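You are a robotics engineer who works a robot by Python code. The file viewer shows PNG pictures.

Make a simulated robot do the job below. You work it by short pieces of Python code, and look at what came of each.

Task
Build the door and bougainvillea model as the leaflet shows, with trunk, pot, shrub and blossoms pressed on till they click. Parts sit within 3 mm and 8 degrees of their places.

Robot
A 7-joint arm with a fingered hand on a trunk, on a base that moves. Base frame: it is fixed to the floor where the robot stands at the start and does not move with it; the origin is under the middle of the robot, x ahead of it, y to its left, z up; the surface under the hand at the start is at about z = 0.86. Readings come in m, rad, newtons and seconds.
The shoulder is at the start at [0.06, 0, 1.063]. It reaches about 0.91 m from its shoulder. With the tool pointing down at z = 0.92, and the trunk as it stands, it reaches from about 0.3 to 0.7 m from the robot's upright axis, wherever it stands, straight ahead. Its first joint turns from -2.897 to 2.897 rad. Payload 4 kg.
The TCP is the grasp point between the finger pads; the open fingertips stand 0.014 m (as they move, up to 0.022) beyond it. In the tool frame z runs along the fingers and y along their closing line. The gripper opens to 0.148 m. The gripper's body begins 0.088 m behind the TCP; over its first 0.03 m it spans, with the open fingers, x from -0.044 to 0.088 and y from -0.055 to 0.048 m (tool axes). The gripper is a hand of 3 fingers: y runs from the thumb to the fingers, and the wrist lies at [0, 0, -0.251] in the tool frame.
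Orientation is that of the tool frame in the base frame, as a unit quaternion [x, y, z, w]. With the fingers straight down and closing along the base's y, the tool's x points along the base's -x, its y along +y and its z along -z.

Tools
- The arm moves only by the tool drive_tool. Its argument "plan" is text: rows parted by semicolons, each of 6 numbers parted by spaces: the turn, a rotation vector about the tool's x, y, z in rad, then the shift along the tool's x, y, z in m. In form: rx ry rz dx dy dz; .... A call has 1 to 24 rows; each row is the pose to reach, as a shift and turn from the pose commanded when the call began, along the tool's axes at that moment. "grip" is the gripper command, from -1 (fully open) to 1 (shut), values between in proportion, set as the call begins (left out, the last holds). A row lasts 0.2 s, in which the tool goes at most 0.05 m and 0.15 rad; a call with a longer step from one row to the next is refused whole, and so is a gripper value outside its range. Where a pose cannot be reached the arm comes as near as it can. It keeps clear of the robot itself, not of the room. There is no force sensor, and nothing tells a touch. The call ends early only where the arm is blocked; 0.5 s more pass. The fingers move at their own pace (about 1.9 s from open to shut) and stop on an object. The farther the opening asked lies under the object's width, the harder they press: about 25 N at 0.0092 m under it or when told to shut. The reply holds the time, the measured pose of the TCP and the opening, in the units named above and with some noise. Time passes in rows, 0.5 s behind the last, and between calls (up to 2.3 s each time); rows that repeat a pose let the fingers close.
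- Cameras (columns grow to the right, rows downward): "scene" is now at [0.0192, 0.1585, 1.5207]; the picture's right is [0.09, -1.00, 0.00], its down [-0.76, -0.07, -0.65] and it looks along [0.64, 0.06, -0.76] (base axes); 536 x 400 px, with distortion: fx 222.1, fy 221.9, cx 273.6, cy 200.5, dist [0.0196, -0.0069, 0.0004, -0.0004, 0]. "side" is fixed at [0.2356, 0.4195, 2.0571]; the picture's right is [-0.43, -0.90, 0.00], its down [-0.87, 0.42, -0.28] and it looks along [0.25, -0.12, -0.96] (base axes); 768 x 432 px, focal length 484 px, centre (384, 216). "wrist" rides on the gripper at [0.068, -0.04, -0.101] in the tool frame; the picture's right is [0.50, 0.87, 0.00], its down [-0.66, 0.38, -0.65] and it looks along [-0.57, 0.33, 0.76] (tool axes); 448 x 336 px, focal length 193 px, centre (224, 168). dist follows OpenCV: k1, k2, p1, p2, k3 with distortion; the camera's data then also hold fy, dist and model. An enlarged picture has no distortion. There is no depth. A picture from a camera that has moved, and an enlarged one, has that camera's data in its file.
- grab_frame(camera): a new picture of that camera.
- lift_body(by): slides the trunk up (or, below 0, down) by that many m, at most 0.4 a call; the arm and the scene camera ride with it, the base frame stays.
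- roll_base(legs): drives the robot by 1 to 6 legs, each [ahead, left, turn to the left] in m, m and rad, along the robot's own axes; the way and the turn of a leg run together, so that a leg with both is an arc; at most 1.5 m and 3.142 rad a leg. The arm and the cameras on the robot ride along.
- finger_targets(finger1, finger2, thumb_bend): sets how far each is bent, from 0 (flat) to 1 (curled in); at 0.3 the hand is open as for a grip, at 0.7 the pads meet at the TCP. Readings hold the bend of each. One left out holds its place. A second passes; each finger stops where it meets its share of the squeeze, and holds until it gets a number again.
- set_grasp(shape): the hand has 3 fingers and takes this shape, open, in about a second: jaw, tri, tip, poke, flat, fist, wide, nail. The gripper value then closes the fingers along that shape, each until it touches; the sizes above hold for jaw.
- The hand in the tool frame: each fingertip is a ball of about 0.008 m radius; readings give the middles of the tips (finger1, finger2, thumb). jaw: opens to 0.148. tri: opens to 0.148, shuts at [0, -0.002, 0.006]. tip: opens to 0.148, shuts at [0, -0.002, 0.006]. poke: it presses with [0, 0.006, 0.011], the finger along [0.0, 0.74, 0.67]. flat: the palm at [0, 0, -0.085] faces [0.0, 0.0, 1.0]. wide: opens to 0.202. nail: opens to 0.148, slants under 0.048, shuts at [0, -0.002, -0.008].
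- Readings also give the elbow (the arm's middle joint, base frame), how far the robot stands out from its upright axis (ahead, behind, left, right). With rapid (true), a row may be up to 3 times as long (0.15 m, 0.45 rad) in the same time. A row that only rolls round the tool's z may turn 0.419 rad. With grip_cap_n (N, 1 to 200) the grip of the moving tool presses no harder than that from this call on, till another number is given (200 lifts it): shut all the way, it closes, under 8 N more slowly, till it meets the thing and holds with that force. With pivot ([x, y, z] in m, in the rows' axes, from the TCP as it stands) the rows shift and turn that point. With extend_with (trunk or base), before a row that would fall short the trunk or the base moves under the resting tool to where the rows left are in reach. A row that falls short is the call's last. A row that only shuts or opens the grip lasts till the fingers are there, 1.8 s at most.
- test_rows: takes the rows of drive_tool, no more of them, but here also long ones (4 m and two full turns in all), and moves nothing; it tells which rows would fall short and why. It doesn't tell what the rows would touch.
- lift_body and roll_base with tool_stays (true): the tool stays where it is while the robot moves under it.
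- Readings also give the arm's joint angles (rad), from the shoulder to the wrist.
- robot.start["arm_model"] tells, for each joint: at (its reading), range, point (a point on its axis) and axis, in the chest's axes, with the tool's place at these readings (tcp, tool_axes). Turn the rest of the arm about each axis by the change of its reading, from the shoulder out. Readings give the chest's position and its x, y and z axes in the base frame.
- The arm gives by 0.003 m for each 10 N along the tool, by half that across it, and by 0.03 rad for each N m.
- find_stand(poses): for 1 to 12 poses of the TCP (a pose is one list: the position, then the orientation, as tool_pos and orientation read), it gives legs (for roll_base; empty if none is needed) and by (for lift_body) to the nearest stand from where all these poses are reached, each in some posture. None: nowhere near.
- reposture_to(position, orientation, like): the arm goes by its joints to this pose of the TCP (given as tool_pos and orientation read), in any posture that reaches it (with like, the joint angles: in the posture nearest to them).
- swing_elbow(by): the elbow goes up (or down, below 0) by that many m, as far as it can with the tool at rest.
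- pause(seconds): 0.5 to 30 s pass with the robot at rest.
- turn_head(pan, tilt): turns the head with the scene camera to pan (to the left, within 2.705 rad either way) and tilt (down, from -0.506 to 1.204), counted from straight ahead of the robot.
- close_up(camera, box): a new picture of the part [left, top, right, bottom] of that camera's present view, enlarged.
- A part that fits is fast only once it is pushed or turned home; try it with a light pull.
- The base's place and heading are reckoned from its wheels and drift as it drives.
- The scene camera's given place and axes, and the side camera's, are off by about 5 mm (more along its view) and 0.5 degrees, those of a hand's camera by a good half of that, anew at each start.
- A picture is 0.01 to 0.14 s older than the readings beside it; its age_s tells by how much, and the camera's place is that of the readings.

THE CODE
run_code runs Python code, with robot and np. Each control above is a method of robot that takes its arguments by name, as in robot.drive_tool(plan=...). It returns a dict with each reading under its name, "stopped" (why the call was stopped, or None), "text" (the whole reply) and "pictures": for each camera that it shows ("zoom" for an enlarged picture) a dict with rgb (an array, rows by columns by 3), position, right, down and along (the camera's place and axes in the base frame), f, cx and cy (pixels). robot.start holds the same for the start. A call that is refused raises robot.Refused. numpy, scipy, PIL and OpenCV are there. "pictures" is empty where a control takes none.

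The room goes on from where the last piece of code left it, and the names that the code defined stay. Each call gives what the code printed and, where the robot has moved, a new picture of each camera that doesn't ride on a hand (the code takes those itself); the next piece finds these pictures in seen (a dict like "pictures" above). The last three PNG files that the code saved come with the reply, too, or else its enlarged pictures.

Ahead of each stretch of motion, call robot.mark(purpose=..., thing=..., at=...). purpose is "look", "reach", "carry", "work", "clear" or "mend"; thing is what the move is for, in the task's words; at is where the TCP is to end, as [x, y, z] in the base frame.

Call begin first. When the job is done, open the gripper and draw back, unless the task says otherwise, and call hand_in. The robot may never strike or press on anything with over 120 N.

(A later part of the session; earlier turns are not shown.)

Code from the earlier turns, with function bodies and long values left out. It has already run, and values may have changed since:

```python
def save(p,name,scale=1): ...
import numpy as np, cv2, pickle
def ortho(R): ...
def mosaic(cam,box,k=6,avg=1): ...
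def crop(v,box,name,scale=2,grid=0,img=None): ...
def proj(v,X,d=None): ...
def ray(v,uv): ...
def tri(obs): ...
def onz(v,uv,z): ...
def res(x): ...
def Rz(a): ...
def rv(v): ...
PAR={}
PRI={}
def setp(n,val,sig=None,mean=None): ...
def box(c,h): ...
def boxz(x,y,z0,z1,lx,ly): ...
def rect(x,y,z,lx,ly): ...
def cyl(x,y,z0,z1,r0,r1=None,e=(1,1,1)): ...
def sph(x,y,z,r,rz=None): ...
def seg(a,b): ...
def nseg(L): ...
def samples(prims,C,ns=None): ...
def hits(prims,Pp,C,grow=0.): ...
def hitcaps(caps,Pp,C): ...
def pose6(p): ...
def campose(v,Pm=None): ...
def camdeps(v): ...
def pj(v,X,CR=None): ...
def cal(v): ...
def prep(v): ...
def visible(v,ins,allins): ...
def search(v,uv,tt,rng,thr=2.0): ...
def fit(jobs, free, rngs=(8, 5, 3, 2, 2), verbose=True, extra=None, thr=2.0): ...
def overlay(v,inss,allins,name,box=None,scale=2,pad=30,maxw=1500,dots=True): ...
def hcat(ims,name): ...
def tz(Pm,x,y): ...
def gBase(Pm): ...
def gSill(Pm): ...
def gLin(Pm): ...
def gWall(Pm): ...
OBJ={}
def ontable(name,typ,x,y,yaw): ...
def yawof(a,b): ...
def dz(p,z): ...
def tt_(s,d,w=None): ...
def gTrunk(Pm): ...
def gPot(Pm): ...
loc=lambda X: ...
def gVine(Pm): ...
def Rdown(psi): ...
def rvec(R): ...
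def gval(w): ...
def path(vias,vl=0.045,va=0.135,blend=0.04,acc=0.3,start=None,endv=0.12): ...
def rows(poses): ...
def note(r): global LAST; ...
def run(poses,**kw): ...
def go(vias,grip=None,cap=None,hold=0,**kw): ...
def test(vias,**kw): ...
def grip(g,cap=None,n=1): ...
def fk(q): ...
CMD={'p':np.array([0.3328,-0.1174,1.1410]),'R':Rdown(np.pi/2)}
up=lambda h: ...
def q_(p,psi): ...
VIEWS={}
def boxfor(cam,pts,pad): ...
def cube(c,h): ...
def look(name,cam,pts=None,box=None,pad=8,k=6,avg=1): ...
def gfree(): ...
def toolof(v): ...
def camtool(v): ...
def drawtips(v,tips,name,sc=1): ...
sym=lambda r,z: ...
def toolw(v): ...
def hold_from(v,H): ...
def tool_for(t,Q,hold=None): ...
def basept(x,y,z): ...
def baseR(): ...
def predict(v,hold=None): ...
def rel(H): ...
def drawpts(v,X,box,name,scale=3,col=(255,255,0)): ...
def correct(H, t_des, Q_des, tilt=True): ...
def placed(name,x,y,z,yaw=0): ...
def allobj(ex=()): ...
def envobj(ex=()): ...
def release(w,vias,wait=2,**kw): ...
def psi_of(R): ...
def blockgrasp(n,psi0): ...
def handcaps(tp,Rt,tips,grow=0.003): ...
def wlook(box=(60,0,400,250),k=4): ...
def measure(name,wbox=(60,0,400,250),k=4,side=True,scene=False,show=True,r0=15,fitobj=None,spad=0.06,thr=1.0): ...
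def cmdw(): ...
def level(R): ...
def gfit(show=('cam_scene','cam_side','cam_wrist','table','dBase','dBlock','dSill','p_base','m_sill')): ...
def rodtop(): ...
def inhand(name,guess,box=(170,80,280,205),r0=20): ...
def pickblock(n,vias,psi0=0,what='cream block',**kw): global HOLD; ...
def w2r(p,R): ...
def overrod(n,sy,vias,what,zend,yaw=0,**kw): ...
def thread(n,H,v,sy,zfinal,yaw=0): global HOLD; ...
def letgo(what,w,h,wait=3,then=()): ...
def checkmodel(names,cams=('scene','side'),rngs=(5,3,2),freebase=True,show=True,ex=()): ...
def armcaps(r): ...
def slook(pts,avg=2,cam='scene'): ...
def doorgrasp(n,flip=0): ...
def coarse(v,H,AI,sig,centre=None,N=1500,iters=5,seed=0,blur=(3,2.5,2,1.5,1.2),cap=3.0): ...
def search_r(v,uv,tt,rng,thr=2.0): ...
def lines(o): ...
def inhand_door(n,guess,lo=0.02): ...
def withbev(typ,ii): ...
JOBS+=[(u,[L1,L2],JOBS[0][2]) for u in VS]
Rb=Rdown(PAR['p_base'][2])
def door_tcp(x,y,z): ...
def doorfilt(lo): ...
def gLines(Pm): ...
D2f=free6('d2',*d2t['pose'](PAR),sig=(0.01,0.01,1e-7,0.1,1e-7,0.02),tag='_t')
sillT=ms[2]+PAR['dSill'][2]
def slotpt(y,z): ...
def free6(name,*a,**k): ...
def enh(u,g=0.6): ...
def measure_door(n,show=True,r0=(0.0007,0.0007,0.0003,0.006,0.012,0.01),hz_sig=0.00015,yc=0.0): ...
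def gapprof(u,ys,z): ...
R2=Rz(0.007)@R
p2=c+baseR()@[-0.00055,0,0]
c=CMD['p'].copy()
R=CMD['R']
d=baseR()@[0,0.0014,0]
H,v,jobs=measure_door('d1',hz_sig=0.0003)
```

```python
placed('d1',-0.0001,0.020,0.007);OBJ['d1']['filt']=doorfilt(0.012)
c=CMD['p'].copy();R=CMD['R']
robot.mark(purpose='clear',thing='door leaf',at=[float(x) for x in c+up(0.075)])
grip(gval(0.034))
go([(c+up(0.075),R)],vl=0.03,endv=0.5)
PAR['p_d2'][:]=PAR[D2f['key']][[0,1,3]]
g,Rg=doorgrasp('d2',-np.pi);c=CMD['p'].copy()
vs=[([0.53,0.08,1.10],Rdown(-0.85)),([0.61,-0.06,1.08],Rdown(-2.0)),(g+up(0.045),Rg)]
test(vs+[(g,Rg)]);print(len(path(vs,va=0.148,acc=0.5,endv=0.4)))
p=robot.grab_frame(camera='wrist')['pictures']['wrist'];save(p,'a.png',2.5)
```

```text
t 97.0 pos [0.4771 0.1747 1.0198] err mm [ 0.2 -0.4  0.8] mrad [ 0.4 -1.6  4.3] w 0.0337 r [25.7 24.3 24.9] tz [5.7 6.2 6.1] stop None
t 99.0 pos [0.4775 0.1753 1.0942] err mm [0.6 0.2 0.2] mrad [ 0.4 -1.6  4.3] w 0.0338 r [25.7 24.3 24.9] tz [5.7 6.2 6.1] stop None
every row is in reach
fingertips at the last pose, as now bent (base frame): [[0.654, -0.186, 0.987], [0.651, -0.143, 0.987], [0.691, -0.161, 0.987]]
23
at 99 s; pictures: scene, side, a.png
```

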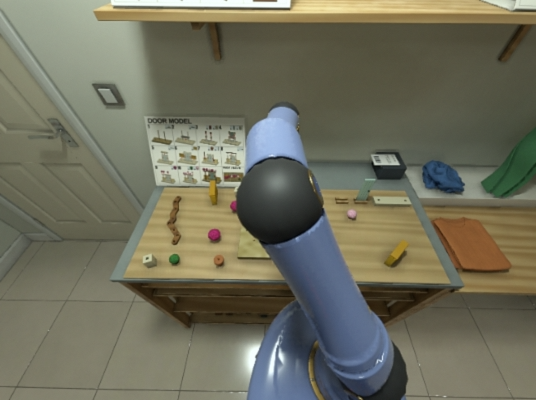

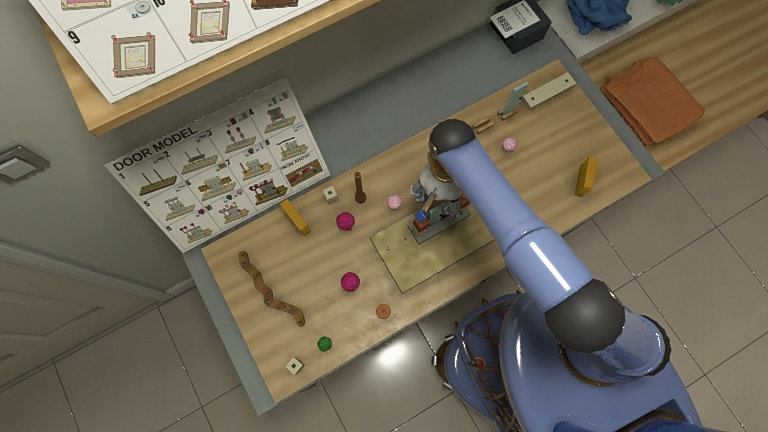

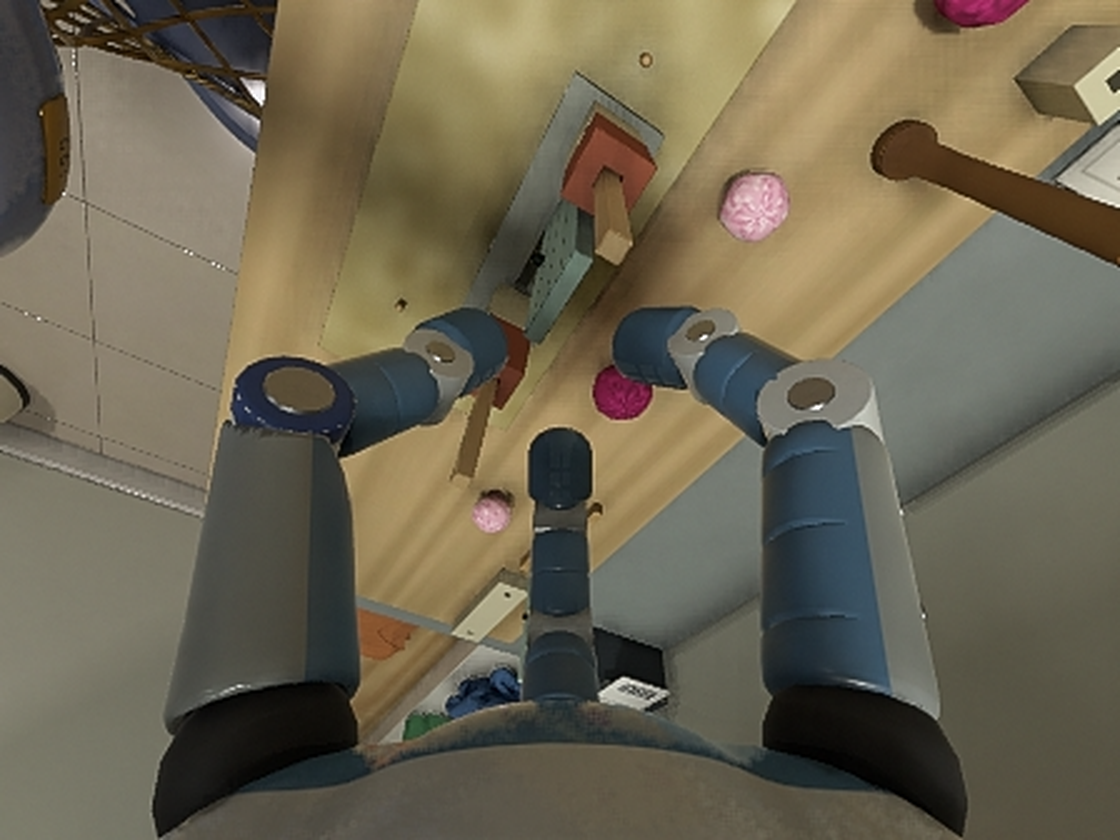

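```python
vW=wlook((130,0,340,210),k=5);AIW=allobj();envW=envobj()
robot.mark(purpose='reach',thing='second door leaf',at=[float(x) for x in g])
go(vs,va=0.148,acc=0.5,endv=0.4,grip=gval(0.052),blend=0.05)
v=wlook((130,20,340,230));save(v,'c.png',1.2)
def checkmodel(names,extra_jobs=(),rngs=(5,3,2),ex=(),dots=True,half=(0.09,0.18,0.125),cz=0.1):
    pts=cube(basept(-0.03,0,cz),half);u1=slook(pts,avg=2);u2=slook(pts,cam='side',avg=2)
    AI=allobj(ex);inss=[OBJ[n] for n in names];inss=inss+[lines(o) for o in inss if o['type']=='door']+[OBJ['base']];old=PAR['p_base'].copy()
    fit([(u1,envobj(ex),AI)],[u1['own']],rngs=(5,3),verbose=False)
    keys=[OBJ[n]['key'] for n in names]
    for k in keys: PRI[k][1][:]=[0.002,0.002,0.001,0.1,0.02,0.02]
    jobs=[(u1,inss,AI),(u2,inss,AI)]+[(w,inss,AI) for w in extra_jobs]
    SD=fit(jobs,keys+[u1['own'],'p_base']+[w['own'] for w in extra_jobs],rngs=rngs,verbose=False)
    for k in keys: print(k,np.round(PAR[k]*1e3,1),'sd',np.round(SD[k]*1e3,1))
    print('base moved',np.round((PAR['p_base']-old)*1e3,2),'own',np.round(PAR[u1['own']]*1e3,2))
    for u,nm in zip((u1,u2),'ab'): overlay(u,inss,AI,nm+'.png',scale=2,pad=40,dots=dots)
    return u1,u2
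fit([(vW,envW,AIW)],[vW['own']],rngs=(8,5,3),verbose=False,thr=1.0)
us=checkmodel(['sill','B1','B2','R1','R2','d1'],extra_jobs=[vW])
```

```text
t 104.1 pos [ 0.664  -0.1623  1.0373] err mm [-1.4  1.  -1.5] mrad [1.2 4.3 1.7] w 0.0519 r [34.1 34.8 34.1] tz [5.9 6.  6.2] stop None
m_sill [-0.  -0.4  0.2  2.5  0.6 -6.8] sd [0.1 0.1 0.2 0.8 2.7 3.9]
m_B1 [  0.1 -56.1  17.2   6.1   4.9   4.2] sd [0.1 0.1 0.3 4.9 3.  3.9]
m_B2 [ 0.1 56.1 16.2 -1.2 -1.5  9.4] sd [0.1 0.1 0.3 3.3 2.2 2.5]
m_R1 [  0.4 -56.3  59.6   0.2  -5.2  -3.6] sd [0.1 0.1 0.2 4.4 2.9 3.2]
m_R2 [ 0.5 56.2 59.1  7.3 -1.6 -2.8] sd [0.1 0.1 0.2 3.2 1.8 1.9]
m_d1 [-0.2 20.2  7.5  8.1  0.3  1.2] sd [0.1 0.  0.4 1.9 0.8 0.9]
base moved [ 0.01 -0.01  0.13] own [ 0.06 -0.13  0.03  0.03  0.04  0.31]
at 104 s; pictures: scene, side, c.png, a.png, b.png
```

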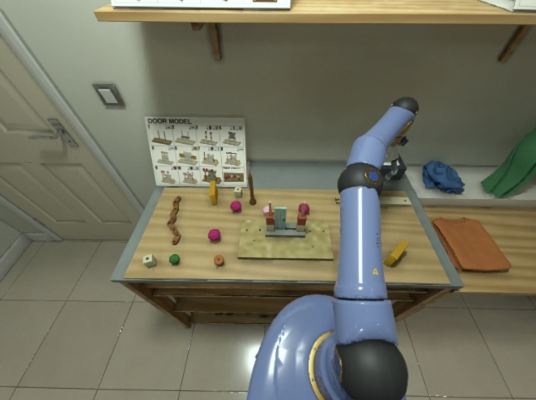

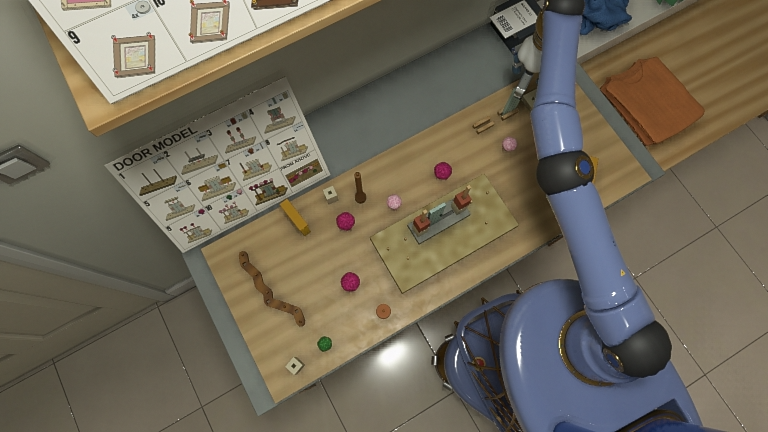

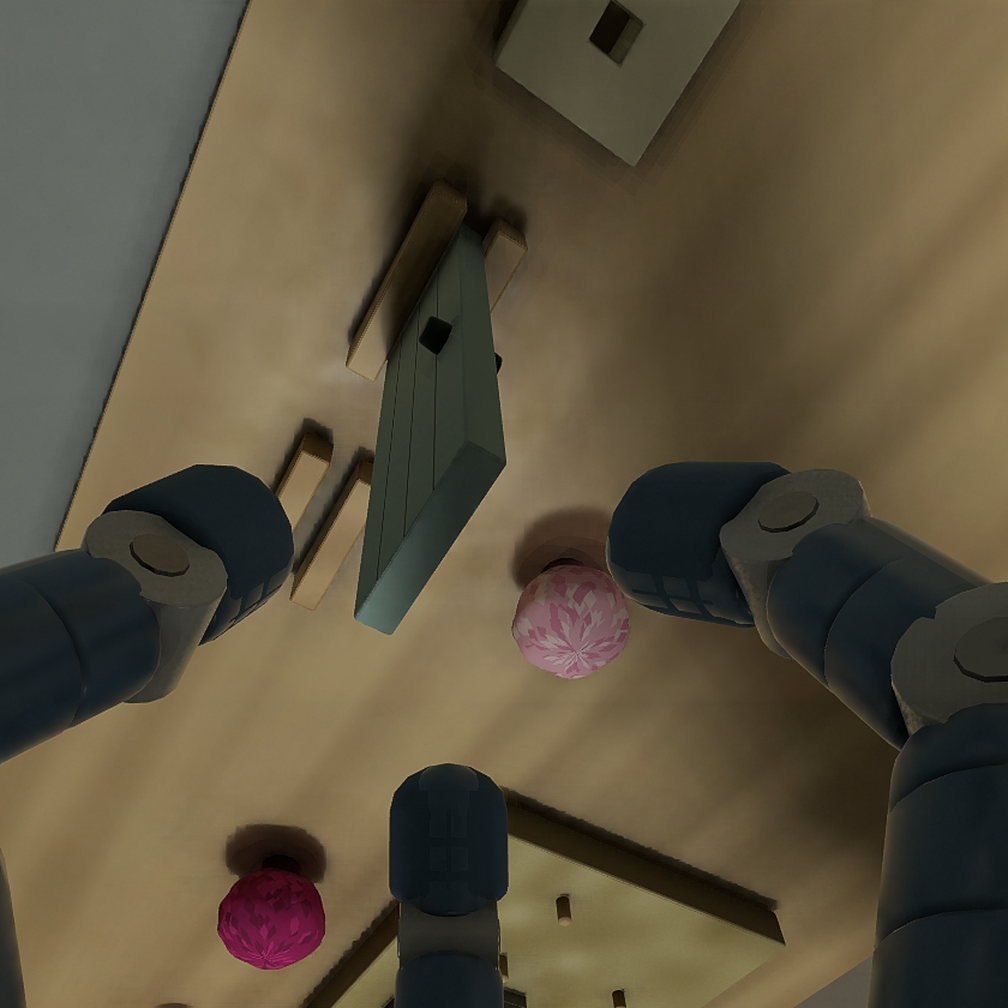

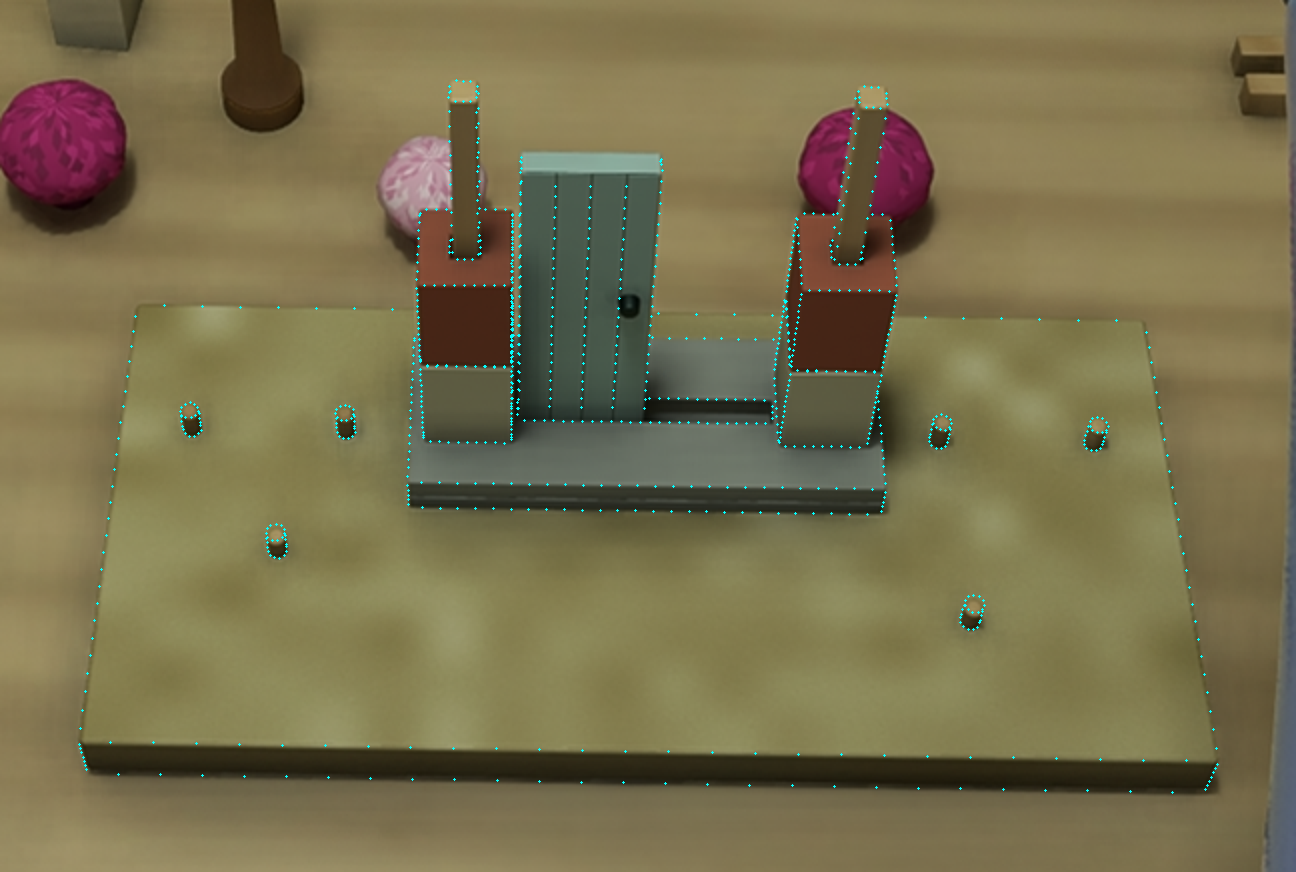

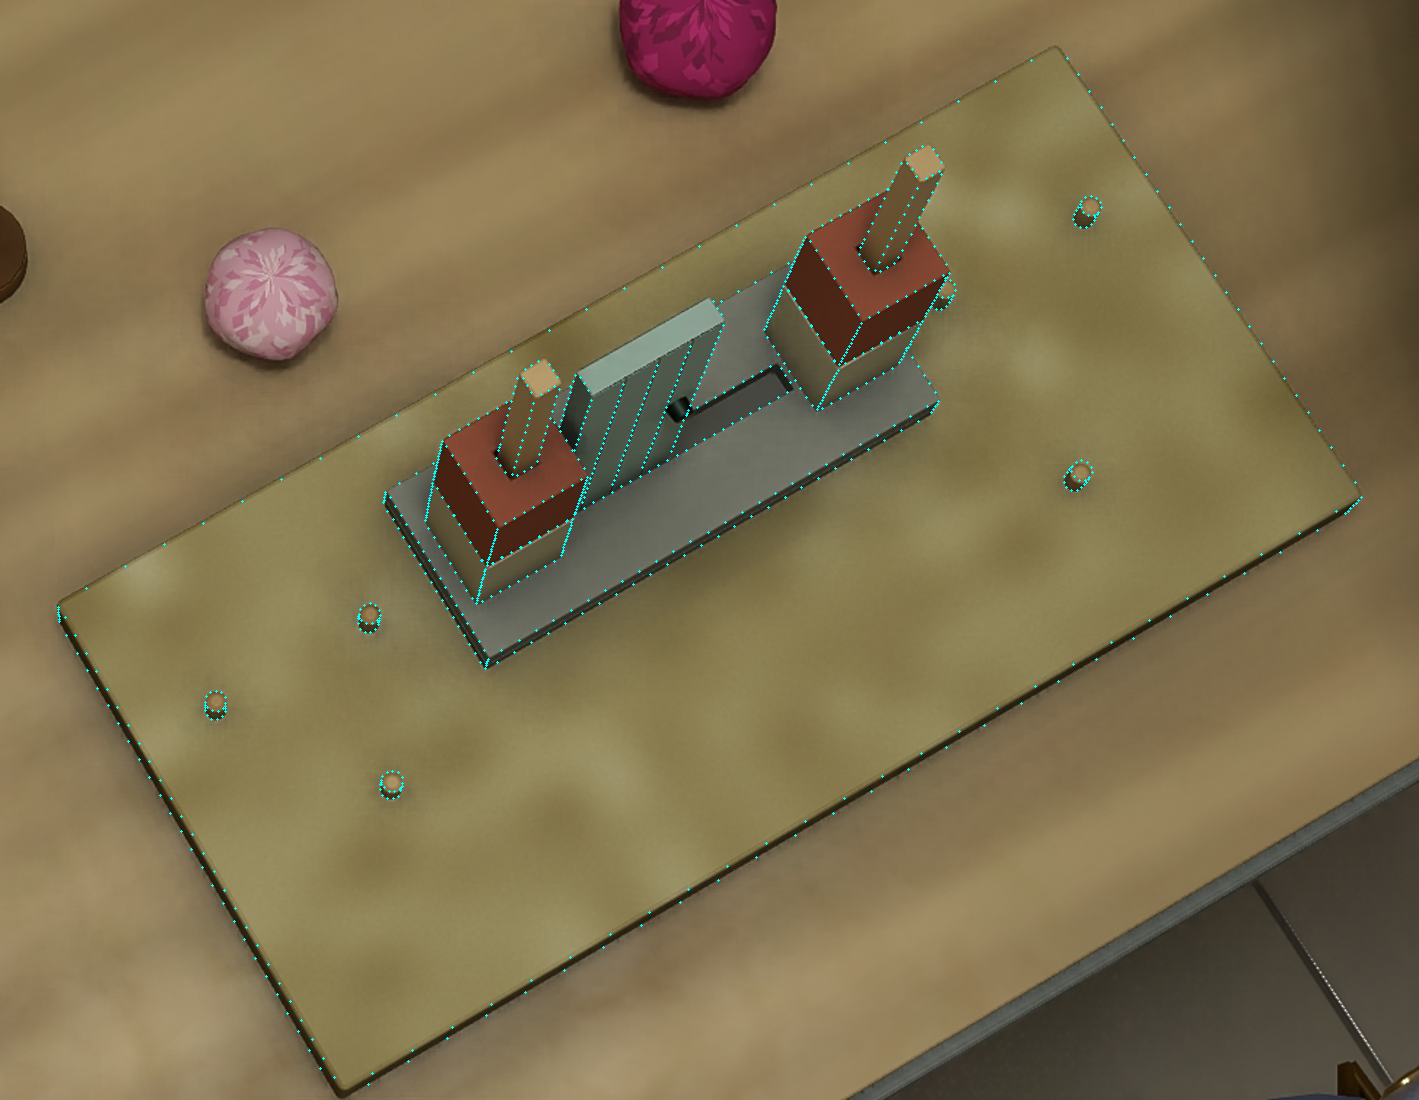

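```python
AI=allobj();o2=OBJ['d2'];o2['filt']=doorfilt(0.02)
fit([(v,[o2,lines(o2),OBJ['lintel'],OBJ['base']],AI)],[v['own']],rngs=(10,6,3,2),thr=1.0);print(PAR[v['own']]*1e3,toolw(v)[0]-CMD['p'])
JOBS+=[(v,[o2,lines(o2),OBJ['lintel'],OBJ['base']],AI)]
p=PAR['p_d2'];e=toolw(v)[0]-CMD['p']
g=np.array([p[0],p[1],PAR['table'][0]+0.136-0.015+0.006+0.001])+0.0042*Rg[:,1]-0.002*Rg[:,0]-[e[0],e[1],0]
go([(g+up(0.025),Rg),(g,Rg)],vl=0.02,blend=0.01)
v0=wlook((180,60,280,205));fit([(v0,[o2,lines(o2)],AI)],[v0['own']],rngs=(8,5,3,2),thr=1.0)
a,b=toolw(v0);t,Q=o2['pose'](PAR);print('in tool',b.T@(t-a));HZ=(b.T@(t-a))[2]
r=grip(1,cap=10);r=robot.pause(seconds=0.5);note(r);print(r['fingertips'])
HOLD,v,H=inhand_door('d2',(t,Q@Rz(-np.pi)))
```

```text
W36/d2 65/72 med0.50; W36/d2L 57/69 med0.10; W36/lintel 37/40 med0.16; W36/base 83/103 med0.32
[-1.1114  0.4961  0.2348  1.4729  1.1155 -0.9952] [-0.002  -0.0005 -0.0009]
t 105.6 pos [ 0.665  -0.16    0.9931] err mm [-1.   0.9 -1.1] mrad [-0.1  2.8  4.5] w 0.0519 r [34.1 34.8 34.1] tz [5.9 6.  6.2] stop None
W39/d2 70/72 med0.32; W39/d2L 63/69 med0.12
in tool [ 0.0023 -0.0037  0.1263]
t 107.5 pos [ 0.665  -0.1602  0.9933] err mm [-1.   0.7 -0.9] mrad [-0.1  2.8  4.5] w 0.0112 r [12.3 16.6 13.2] tz [6.7 5.3 6.2] stop None
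t 108.0 pos [ 0.6651 -0.1602  0.9931] err mm [-0.9  0.7 -1.1] mrad [0.  0.  4.5] w 0.0112 r [10.5 10.3 12. ] tz [3.1 2.9 6.4] stop None
[[0.0076, 0.0073, 0.0031], [-0.0072, 0.0073, 0.0029], [-0.0003, -0.012, 0.0064]]
W40/d2 83/86 med0.29; W40/d2L 49/54 med0.06
hold [  3.66  -3.26 124.88] pose [  668.2  -163.8   868.4 -3059.8   -14.4     1.1] sd [0.33 0.52 0.32 3.49 3.87 2.53]
at 108 s; pictures: scene, side, a.png
```

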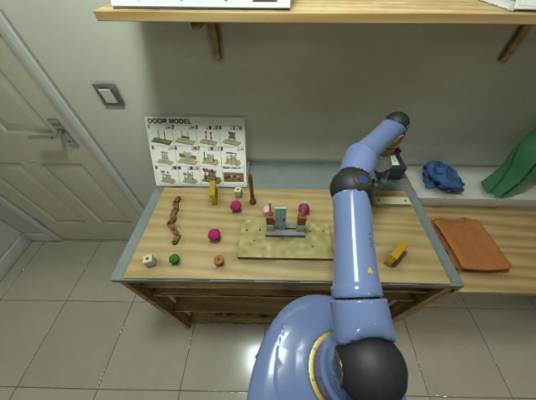

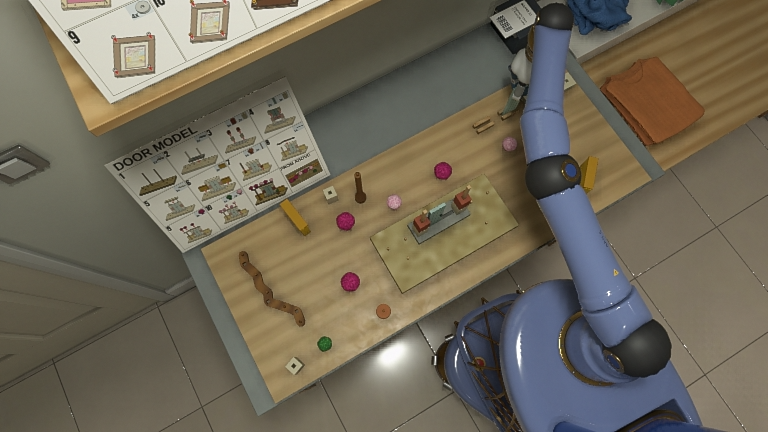

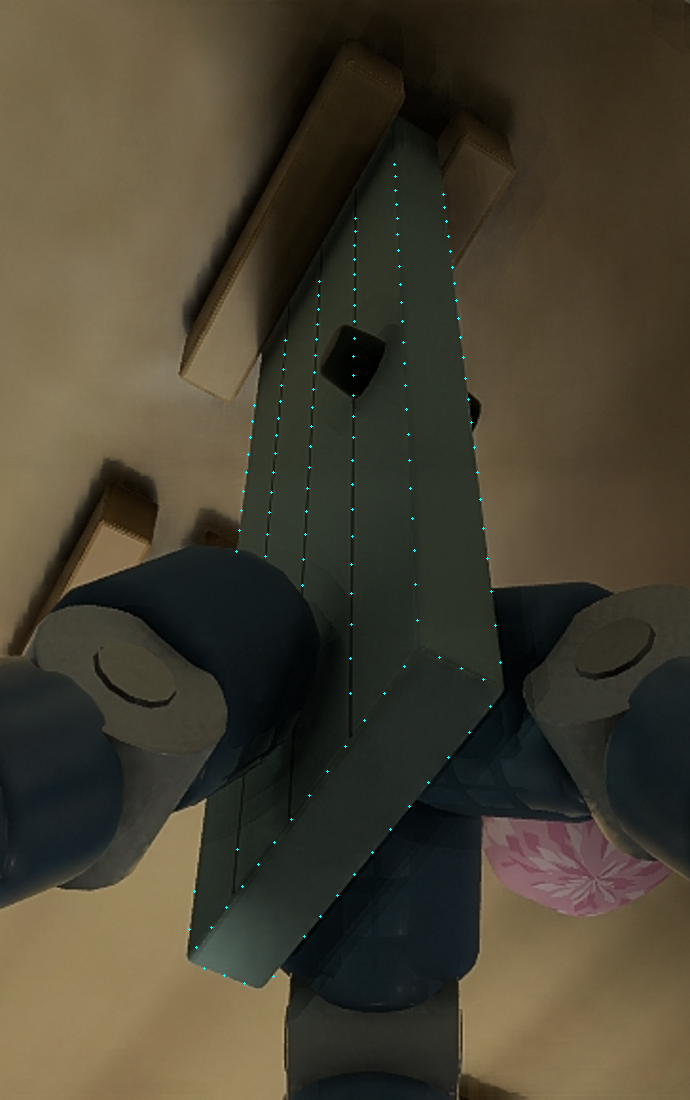

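```python
robot.mark(purpose='carry',thing='second door leaf into the slot of the sill',at=[float(x) for x in door_tcp(0,-0.0205,0.007)])
c=CMD['p'].copy();R=CMD['R']
r=go([(c+up(0.04),R)],vl=0.015,endv=0.4);print(r['fingertips'])
v=wlook((170,50,290,205));H=free6('d2',*predict(v),tag='_'+v['name'],sig=(0.02,0.02,0.01,0.2,0.3,0.3));AI=allobj(['d2'])+[H]
print(coarse(v,H,AI,[0.0015,0.001,0.001,0.015,0.08,0.03],centre=[0,0,0.12],N=3000))
SD=fit([(v,[H,lines(H)],AI)],[H['key']],rngs=(5,4,3,2),thr=1.0)
ho=hold_from(v,H);print('hold',np.round(ho[0]*1e3,2),'pose',np.round(PAR[H['key']]*1e3,1));overlay(v,[H,lines(H)],AI,'a.png',scale=2,pad=100);
```

```text
t 109.5 pos [ 0.666  -0.1604  1.033 ] err mm [-0.   0.5 -1.2] mrad [-0.1  2.8  4.5] w 0.01 r [ 9.1  8.6 12.6] tz [3.4 3.2 5.8] stop None
[[0.0067, 0.0061, 0.0034], [-0.0059, 0.0062, 0.0032], [0.0001, -0.0126, 0.0058]]
1.2956821872937014
W41/d2 88/89 med0.16; W41/d2L 56/63 med0.12
hold [  4.22   6.03 124.64] pose [  659.7  -165.7   908.1 -3055.2   -24.8    84.5]
at 110 s; pictures: scene, side, a.png
```

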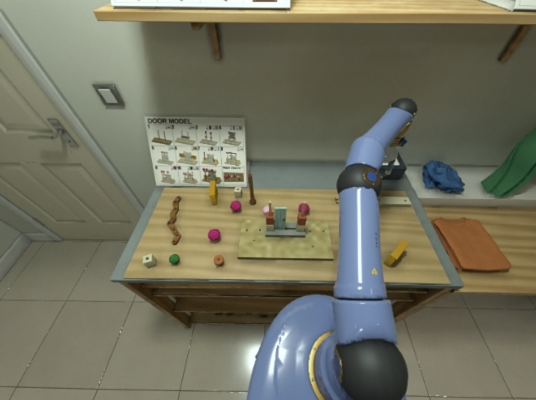

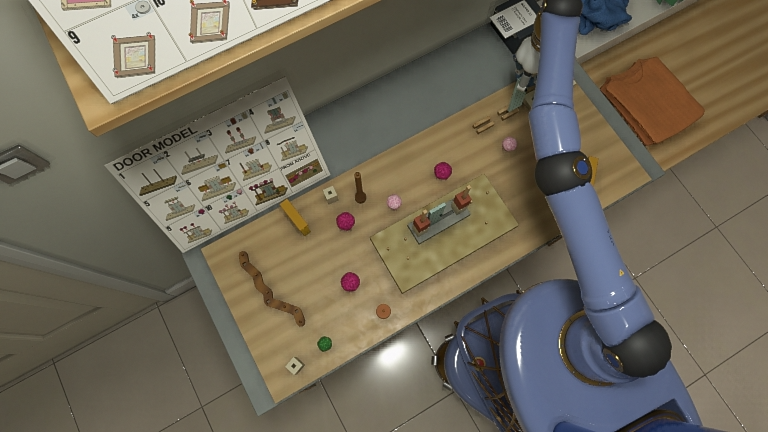

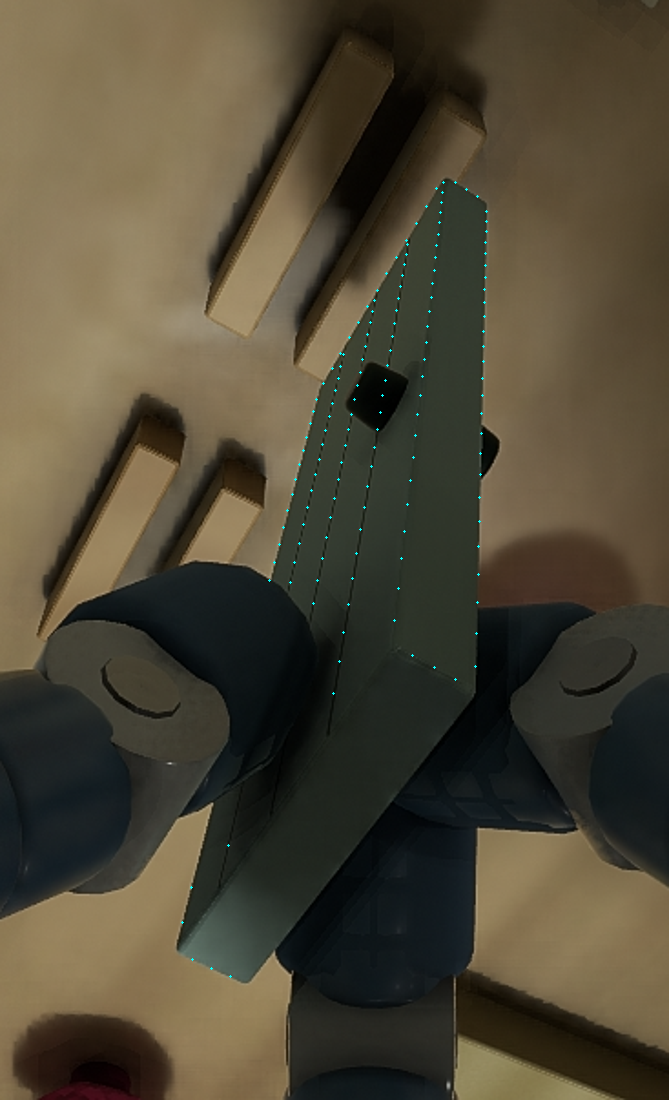

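```python
HOLD=ho;HZ=0.1257   # true length below the TCP, from the leaf standing on the table, less the 0.6 mm it rose
pA,RA=tool_for(basept(0.055,-0.026,0.118),baseR());pB,RB=tool_for(basept(0,-0.0255,0.111),baseR())
print(pA,pB,rvec(RB@Rb.T))
vs=[([0.63,-0.10,1.085],Rdown(-2.2)),([0.575,0.04,1.125],Rdown(-0.8)),(pA,RA),(pB,RB)]
test(vs)
ps_=path(vs[:3],va=0.148,acc=0.45,endv=0.4,blend=0.04);print(len(ps_))
run(ps_)
r=go([(pB,RB)],vl=0.018);print(r['fingertips'])
def measure_door2(n,hz_sig=0.0004,r0=(0.001,0.001,0.0005,0.01,0.03,0.015),scene=True):
    v=wlook((110,0,340,220));H=free6(n,*predict(v),tag='_'+v['name']);AI=allobj([n])+[H];env=envobj([n])+[lines(OBJ['d1'])]
    fit([(v,env,AI)],[v['own']],rngs=(8,5,3),verbose=False,thr=1.0)
    H=free6(n,*predict(v),tag='_'+v['name']);AI=allobj([n])+[H]
    coarse(v,H,AI,r0,centre=[0,0,0.12])
    jobs=[(v,env+[H,lines(H)],AI)];fr=[v['own'],H['key']];ex=lambda:np.array([(hold_from(v,H)[0][2]-HZ)/hz_sig])
    SD=fit(jobs,fr,rngs=(4,3,2),thr=1.0,extra=ex)
    u=slook(cube(basept(0,0,0.12),[0.04,0.1,0.12]),cam='side');jobs.append((u,[H,lines(H)],AI))
    if scene:
        u2=slook(cube(basept(0,0,0.12),[0.04,0.12,0.12]));fit([(u2,env,AI)],[u2['own']],rngs=(4,3,2),verbose=False);jobs.append((u2,env+[H,lines(H)],AI));fr.append(u2['own'])
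    print('wrist only',*rel(H))
    SD=fit(jobs,fr,rngs=(3,2,2),thr=1.0,extra=ex)
    print('own',np.round(PAR[v['own']]*1e3,2),'| rel',*rel(H),'sd',np.round(SD[H['key']]*1e3,2));print('hold',np.round(hold_from(v,H)[0]*1e3,2))
    overlay(v,[H,lines(H),OBJ['d1'],OBJ['sill']],AI,'a.png',scale=2,pad=20)
    hcat([overlay(j[0],[H,lines(H),OBJ['d1']],AI,None,scale=3,pad=50) for j in jobs[1:]],'b.png')
    return H,v,jobs
H,v,jobs=measure_door2('d2')
```

```text
[0.5355 0.1302 1.1308] [0.4806 0.1266 1.1238] [-0.0244  0.0827 -0.0056]
every row is in reach
fingertips at the last pose, as now bent (base frame): [[0.486, 0.133, 1.12], [0.487, 0.121, 1.12], [0.467, 0.126, 1.119]]
23
t 114.6 pos [0.5353 0.1295 1.1299] err mm [-0.2 -0.7 -0.9] mrad [ 0.1 -0.1 -0.9] w 0.0101 r [ 9.1  8.6 12.6] tz [3.4 3.2 5.8] stop None
t 116.2 pos [0.4807 0.1263 1.1228] err mm [ 0.1 -0.3 -1. ] mrad [-0.  -0.1 -3.7] w 0.0101 r [ 9.1  8.6 12.6] tz [3.4 3.2 5.8] stop None
[[0.0067, 0.0061, 0.0034], [-0.0059, 0.0062, 0.0032], [0.0001, -0.0126, 0.0058]]
W42/base 131/156 med0.27; W42/sill 111/112 med0.28; W42/lintel 5/5 med0.03; W42/B1 54/59 med0.24; W42/R1 59/63 med0.30; W42/B2 28/29 med0.15; W42/R2 47/59 med0.55; W42/d1 64/78 med0.44; W42/w2 5/17 med0.74; W42/d1L 66/72 med0.09; W42/d2 78/87 med0.16; W42/d2L 54/63 med0.05
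wrist only [  1.07 -25.82 109.27] [ 3.1 -8.1 -5.2]
W42/base 131/156 med0.24; W42/sill 111/112 med0.28; W42/lintel 5/5 med0.03; W42/B1 54/59 med0.24; W42/R1 59/63 med0.25; W42/B2 28/29 med0.16; W42/R2 47/59 med0.56; W42/d1 63/78 med0.44; W42/w2 8/17 med0.62; W42/d1L 66/72 med0.08; W42/d2 77/86 med0.17; W42/d2L 53/63 med0.07; SI43/d2 35/36 med0.11; SI43/d2L 47/51 med0.04; SC44/base 69/76 med0.20; SC44/sill 10/10 med0.15; SC44/trunk 23/25 med0.06
own [ 0.37  0.79  0.39 -0.84  1.1   1.51] | rel [  1.07 -25.72 109.34] [ 3.1 -8.  -4.7] sd [0.08 0.15 0.36 1.99 1.49 0.89]
hold [  4.23   6.96 125.49]
at 116 s; pictures: scene, side, a.png
```

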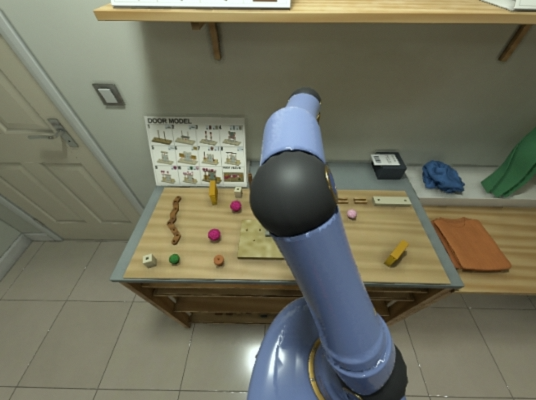

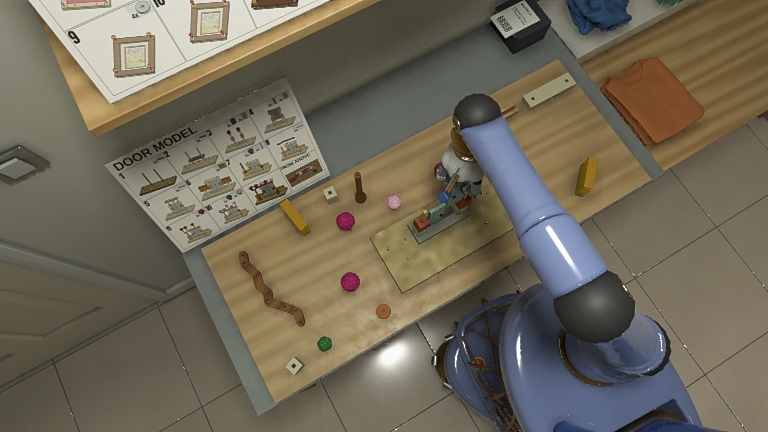

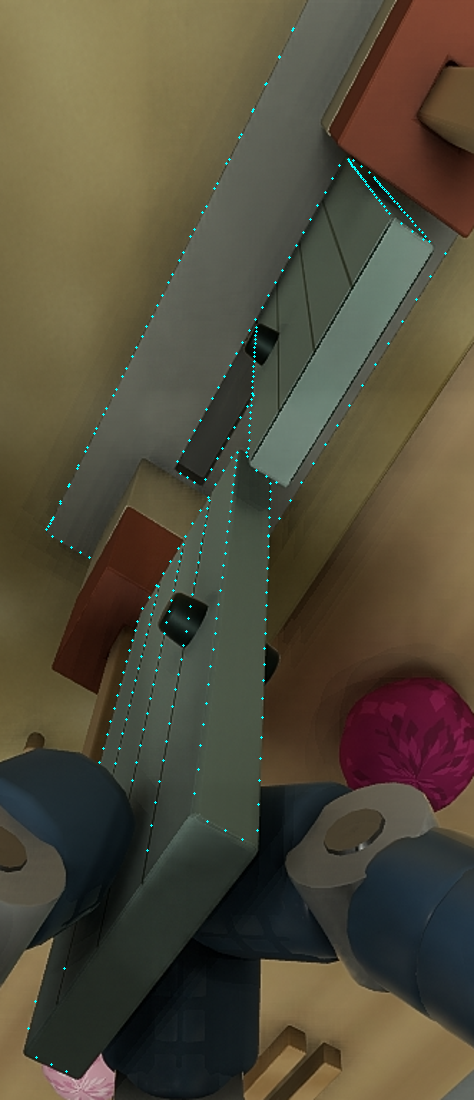

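```python
HOLD=hold_from(v,H);ms=PAR['m_sill']
p2,R2=correct(H,basept(-0.0002,-0.0211,0.107),baseR()@Rz(ms[3]))
r=go([(p2,R2),(p2-up(0.107-sillT-0.0035),R2)],vl=0.012,va=0.01,blend=0.0015,acc=0.25);print(r['fingertips'])
H,v,jobs=measure_door('d2',hz_sig=0.0003);print(gapprof(VIEWS['Z'+v['name']],[-0.036,-0.028,-0.02,-0.012,-0.005],sillT))
```

```text
t 118.9 pos [0.4804 0.1333 1.032 ] err mm [ 0.4  1.6 -1.5] mrad [ 2.5 -0.7 -1. ] w 0.0101 r [ 9.1  8.6 12.6] tz [3.4 3.2 5.8] stop None
[[0.0067, 0.0061, 0.0034], [-0.0059, 0.0062, 0.0032], [0.0001, -0.0126, 0.0058]]
W45/base 85/121 med0.56; W45/sill 77/85 med0.36; W45/B1 37/52 med0.44; W45/R1 15/22 med0.53; W45/B2 31/31 med0.29; W45/R2 47/59 med0.54; W45/d1 59/62 med0.36; W45/d2 55/63 med0.17; W45/d2L 49/62 med0.10; ZW45/sill 38/45 med0.42; ZW45/B1 27/41 med0.66; ZW45/R1 9/14 med0.42; ZW45/d1 20/24 med0.46; ZW45/d2 42/46 med0.17; ZW45/d2L 43/50 med0.11
own [ 0.22  0.36  0.29 -0.63 -0.18  0.07] | rel [  0.25 -20.7   18.9 ] [5.2 2.3 3.5] in slot [  0.23 -20.35] sd [0.07 0.2  0.26 1.53 1.67 0.79]
hold [  4.02   7.16 125.68]
[(-36.0, np.float64(-4.45), np.float64(-3.4), np.float64(1.05)), (-28.0, np.float64(-4.65), np.float64(-3.4), np.float64(1.25)), (-20.0, np.float64(-4.6), np.float64(-3.35), np.float64(1.25)), (-12.0, np.float64(-4.6), np.float64(-3.35), np.float64(1.25)), (-5.0, np.float64(-4.6), np.float64(-3.35), np.float64(1.25))]
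at 119 s; pictures: scene, side, a.png
```

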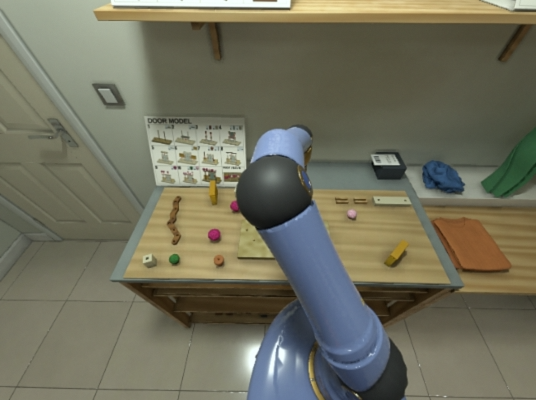

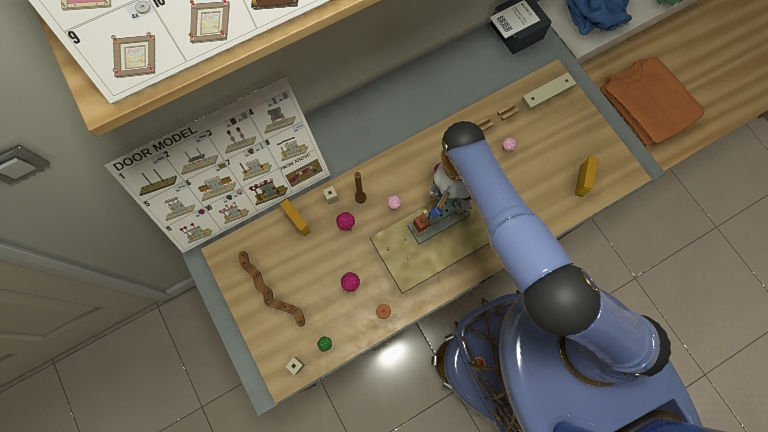

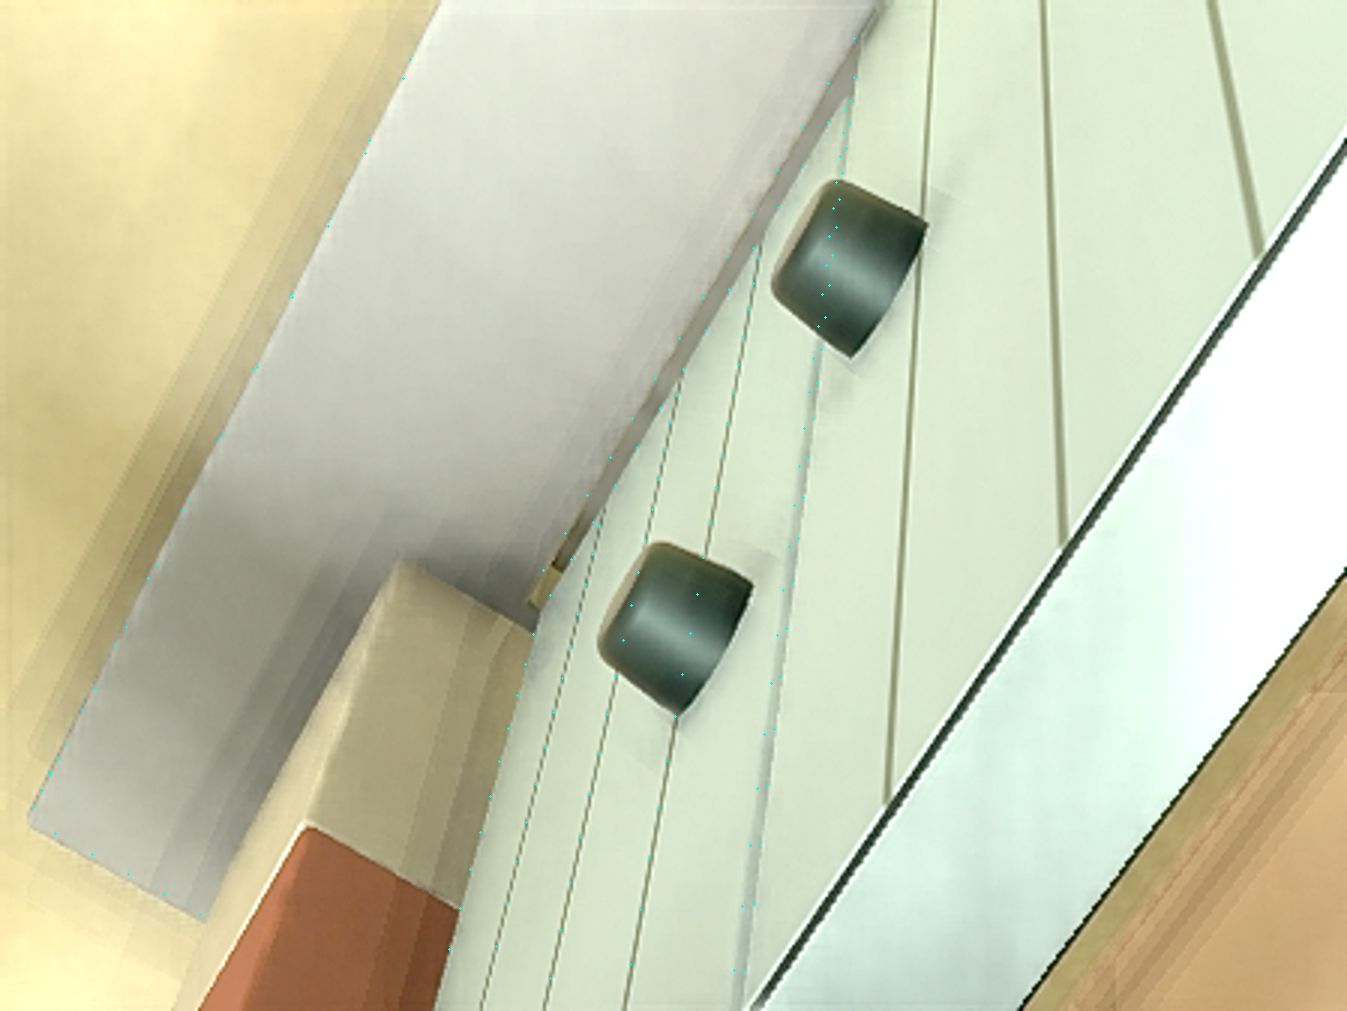

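```python
HOLD=hold_from(v,H)
c=CMD['p'].copy();R=CMD['R'];p2=c+baseR()@[-0.0004,0.00015,0]
r=run([(p2-up(0.0007),R),(p2-up(0.0015),R),(p2-up(0.003),R),(p2-up(0.0045),R),(p2-up(0.006),R)])
H,v,jobs=measure_door('d2',hz_sig=0.0005);print(gapprof(VIEWS['Z'+v['name']],[-0.036,-0.028,-0.02,-0.012,-0.005],sillT),toolw(v)[0]-CMD['p'])
```

```text
t 120.3 pos [0.4802 0.1324 1.0281] err mm [0.6 0.6 0.6] mrad [ 2.5 -0.7 -1. ] w 0.0101 r [ 9.1  8.6 12.6] tz [3.4 3.2 5.8] stop None
W46/base 77/114 med0.52; W46/sill 79/85 med0.43; W46/B1 35/48 med0.45; W46/R1 12/20 med0.38; W46/B2 31/31 med0.30; W46/R2 47/60 med0.68; W46/d1 55/61 med0.29; W46/d2 42/49 med0.21; W46/d2L 30/63 med0.94; ZW46/sill 39/45 med0.37; ZW46/B1 27/36 med0.60; ZW46/R1 7/11 med0.52; ZW46/d1 18/22 med0.39; ZW46/d2 19/33 med0.18; ZW46/d2L 19/50 med1.05
own [-0.16  0.07  0.64 -0.99  0.6   0.63] | rel [ -0.06 -20.11  13.78] [  5.1   3.  -15.2] in slot [ -0.08 -19.76] sd [0.45 0.99 0.44 4.14 6.2  3.22]
hold [  4.13   7.21 125.54]
[(-36.0, np.float64(-4.55), np.float64(-4.3), np.float64(0.25)), (-28.0, np.float64(-4.6), np.float64(-4.35), np.float64(0.25)), (-20.0, np.float64(-4.6), np.float64(-4.35), np.float64(0.25)), (-12.0, np.float64(-4.55), np.float64(-4.3), np.float64(0.25)), (-5.0, np.float64(-4.5), np.float64(-4.25), np.float64(0.25))] [ 0.0004  0.0006 -0.    ]
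at 120 s; pictures: scene, side, a.png
```

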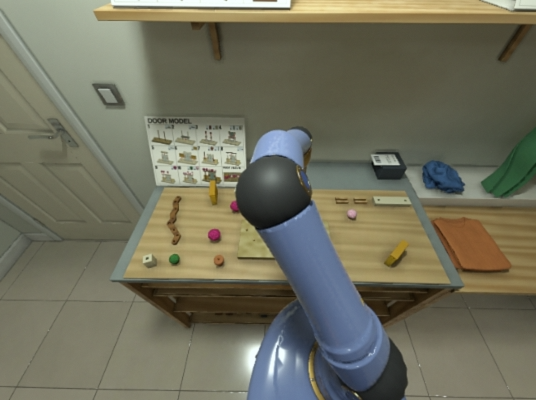

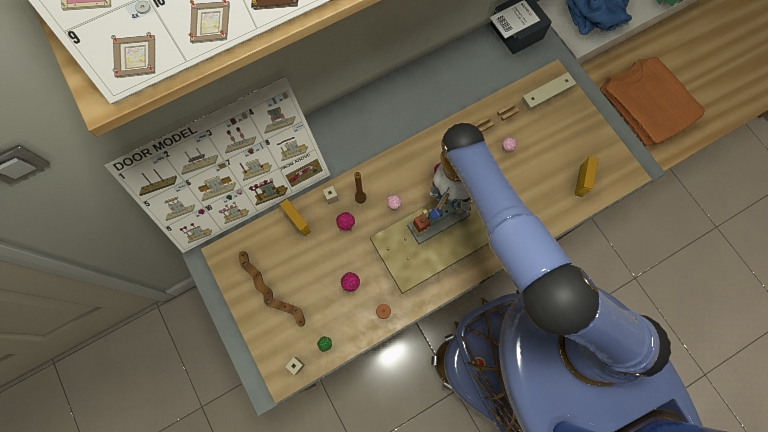

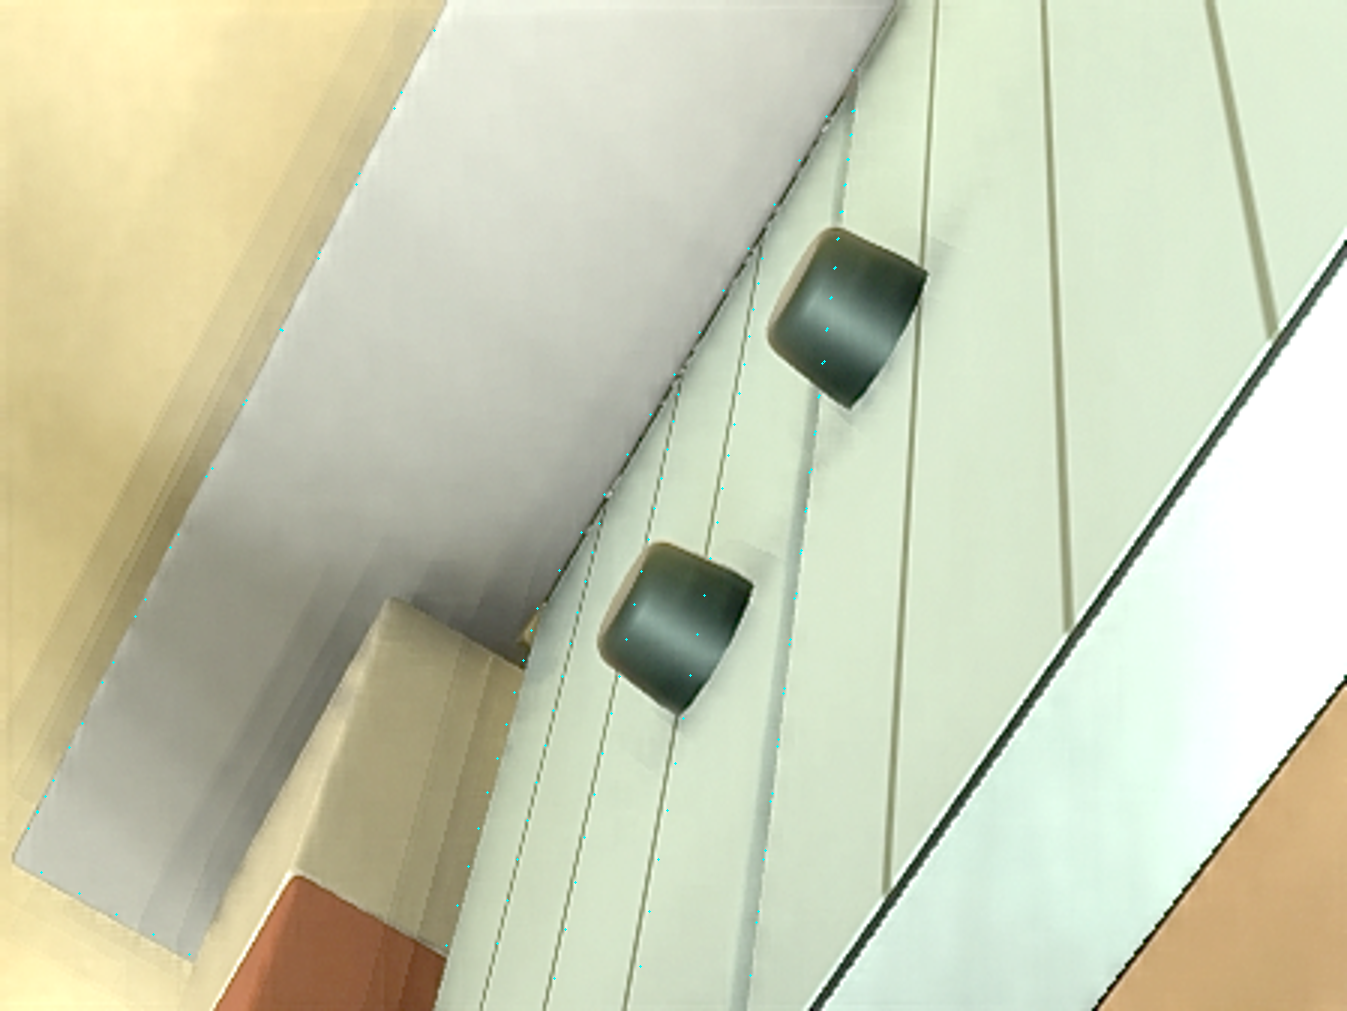

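```python
c=CMD['p'].copy();R=CMD['R']
r=run([(c-up(0.002),R),(c-up(0.004),R),(c-up(0.0058),R),(c-up(0.007),R)])
v=wlook((130,20,340,220));AI=allobj(['d2']);fit([(v,envobj(['d2'])+[lines(OBJ['d1'])],AI)],[v['own']],rngs=(6,4,3),verbose=False,thr=1.0)
H=free6('d2',*predict(v),tag='x');print('predicted from the grip',*rel(H))
overlay(v,[H,lines(H),OBJ['d1']],AI+[H],'a.png',scale=2,pad=60);
```

```text
t 121.2 pos [0.4799 0.132  1.0192] err mm [ 0.3  0.2 -1.3] mrad [ 2.5 -0.7 -1. ] w 0.0099 r [ 9.1  8.6 12.6] tz [3.4 3.2 5.8] stop None
predicted from the grip [ -0.81 -20.74   6.5 ] [5.5 2.5 3.9]
at 121 s; pictures: scene, side, a.png
```

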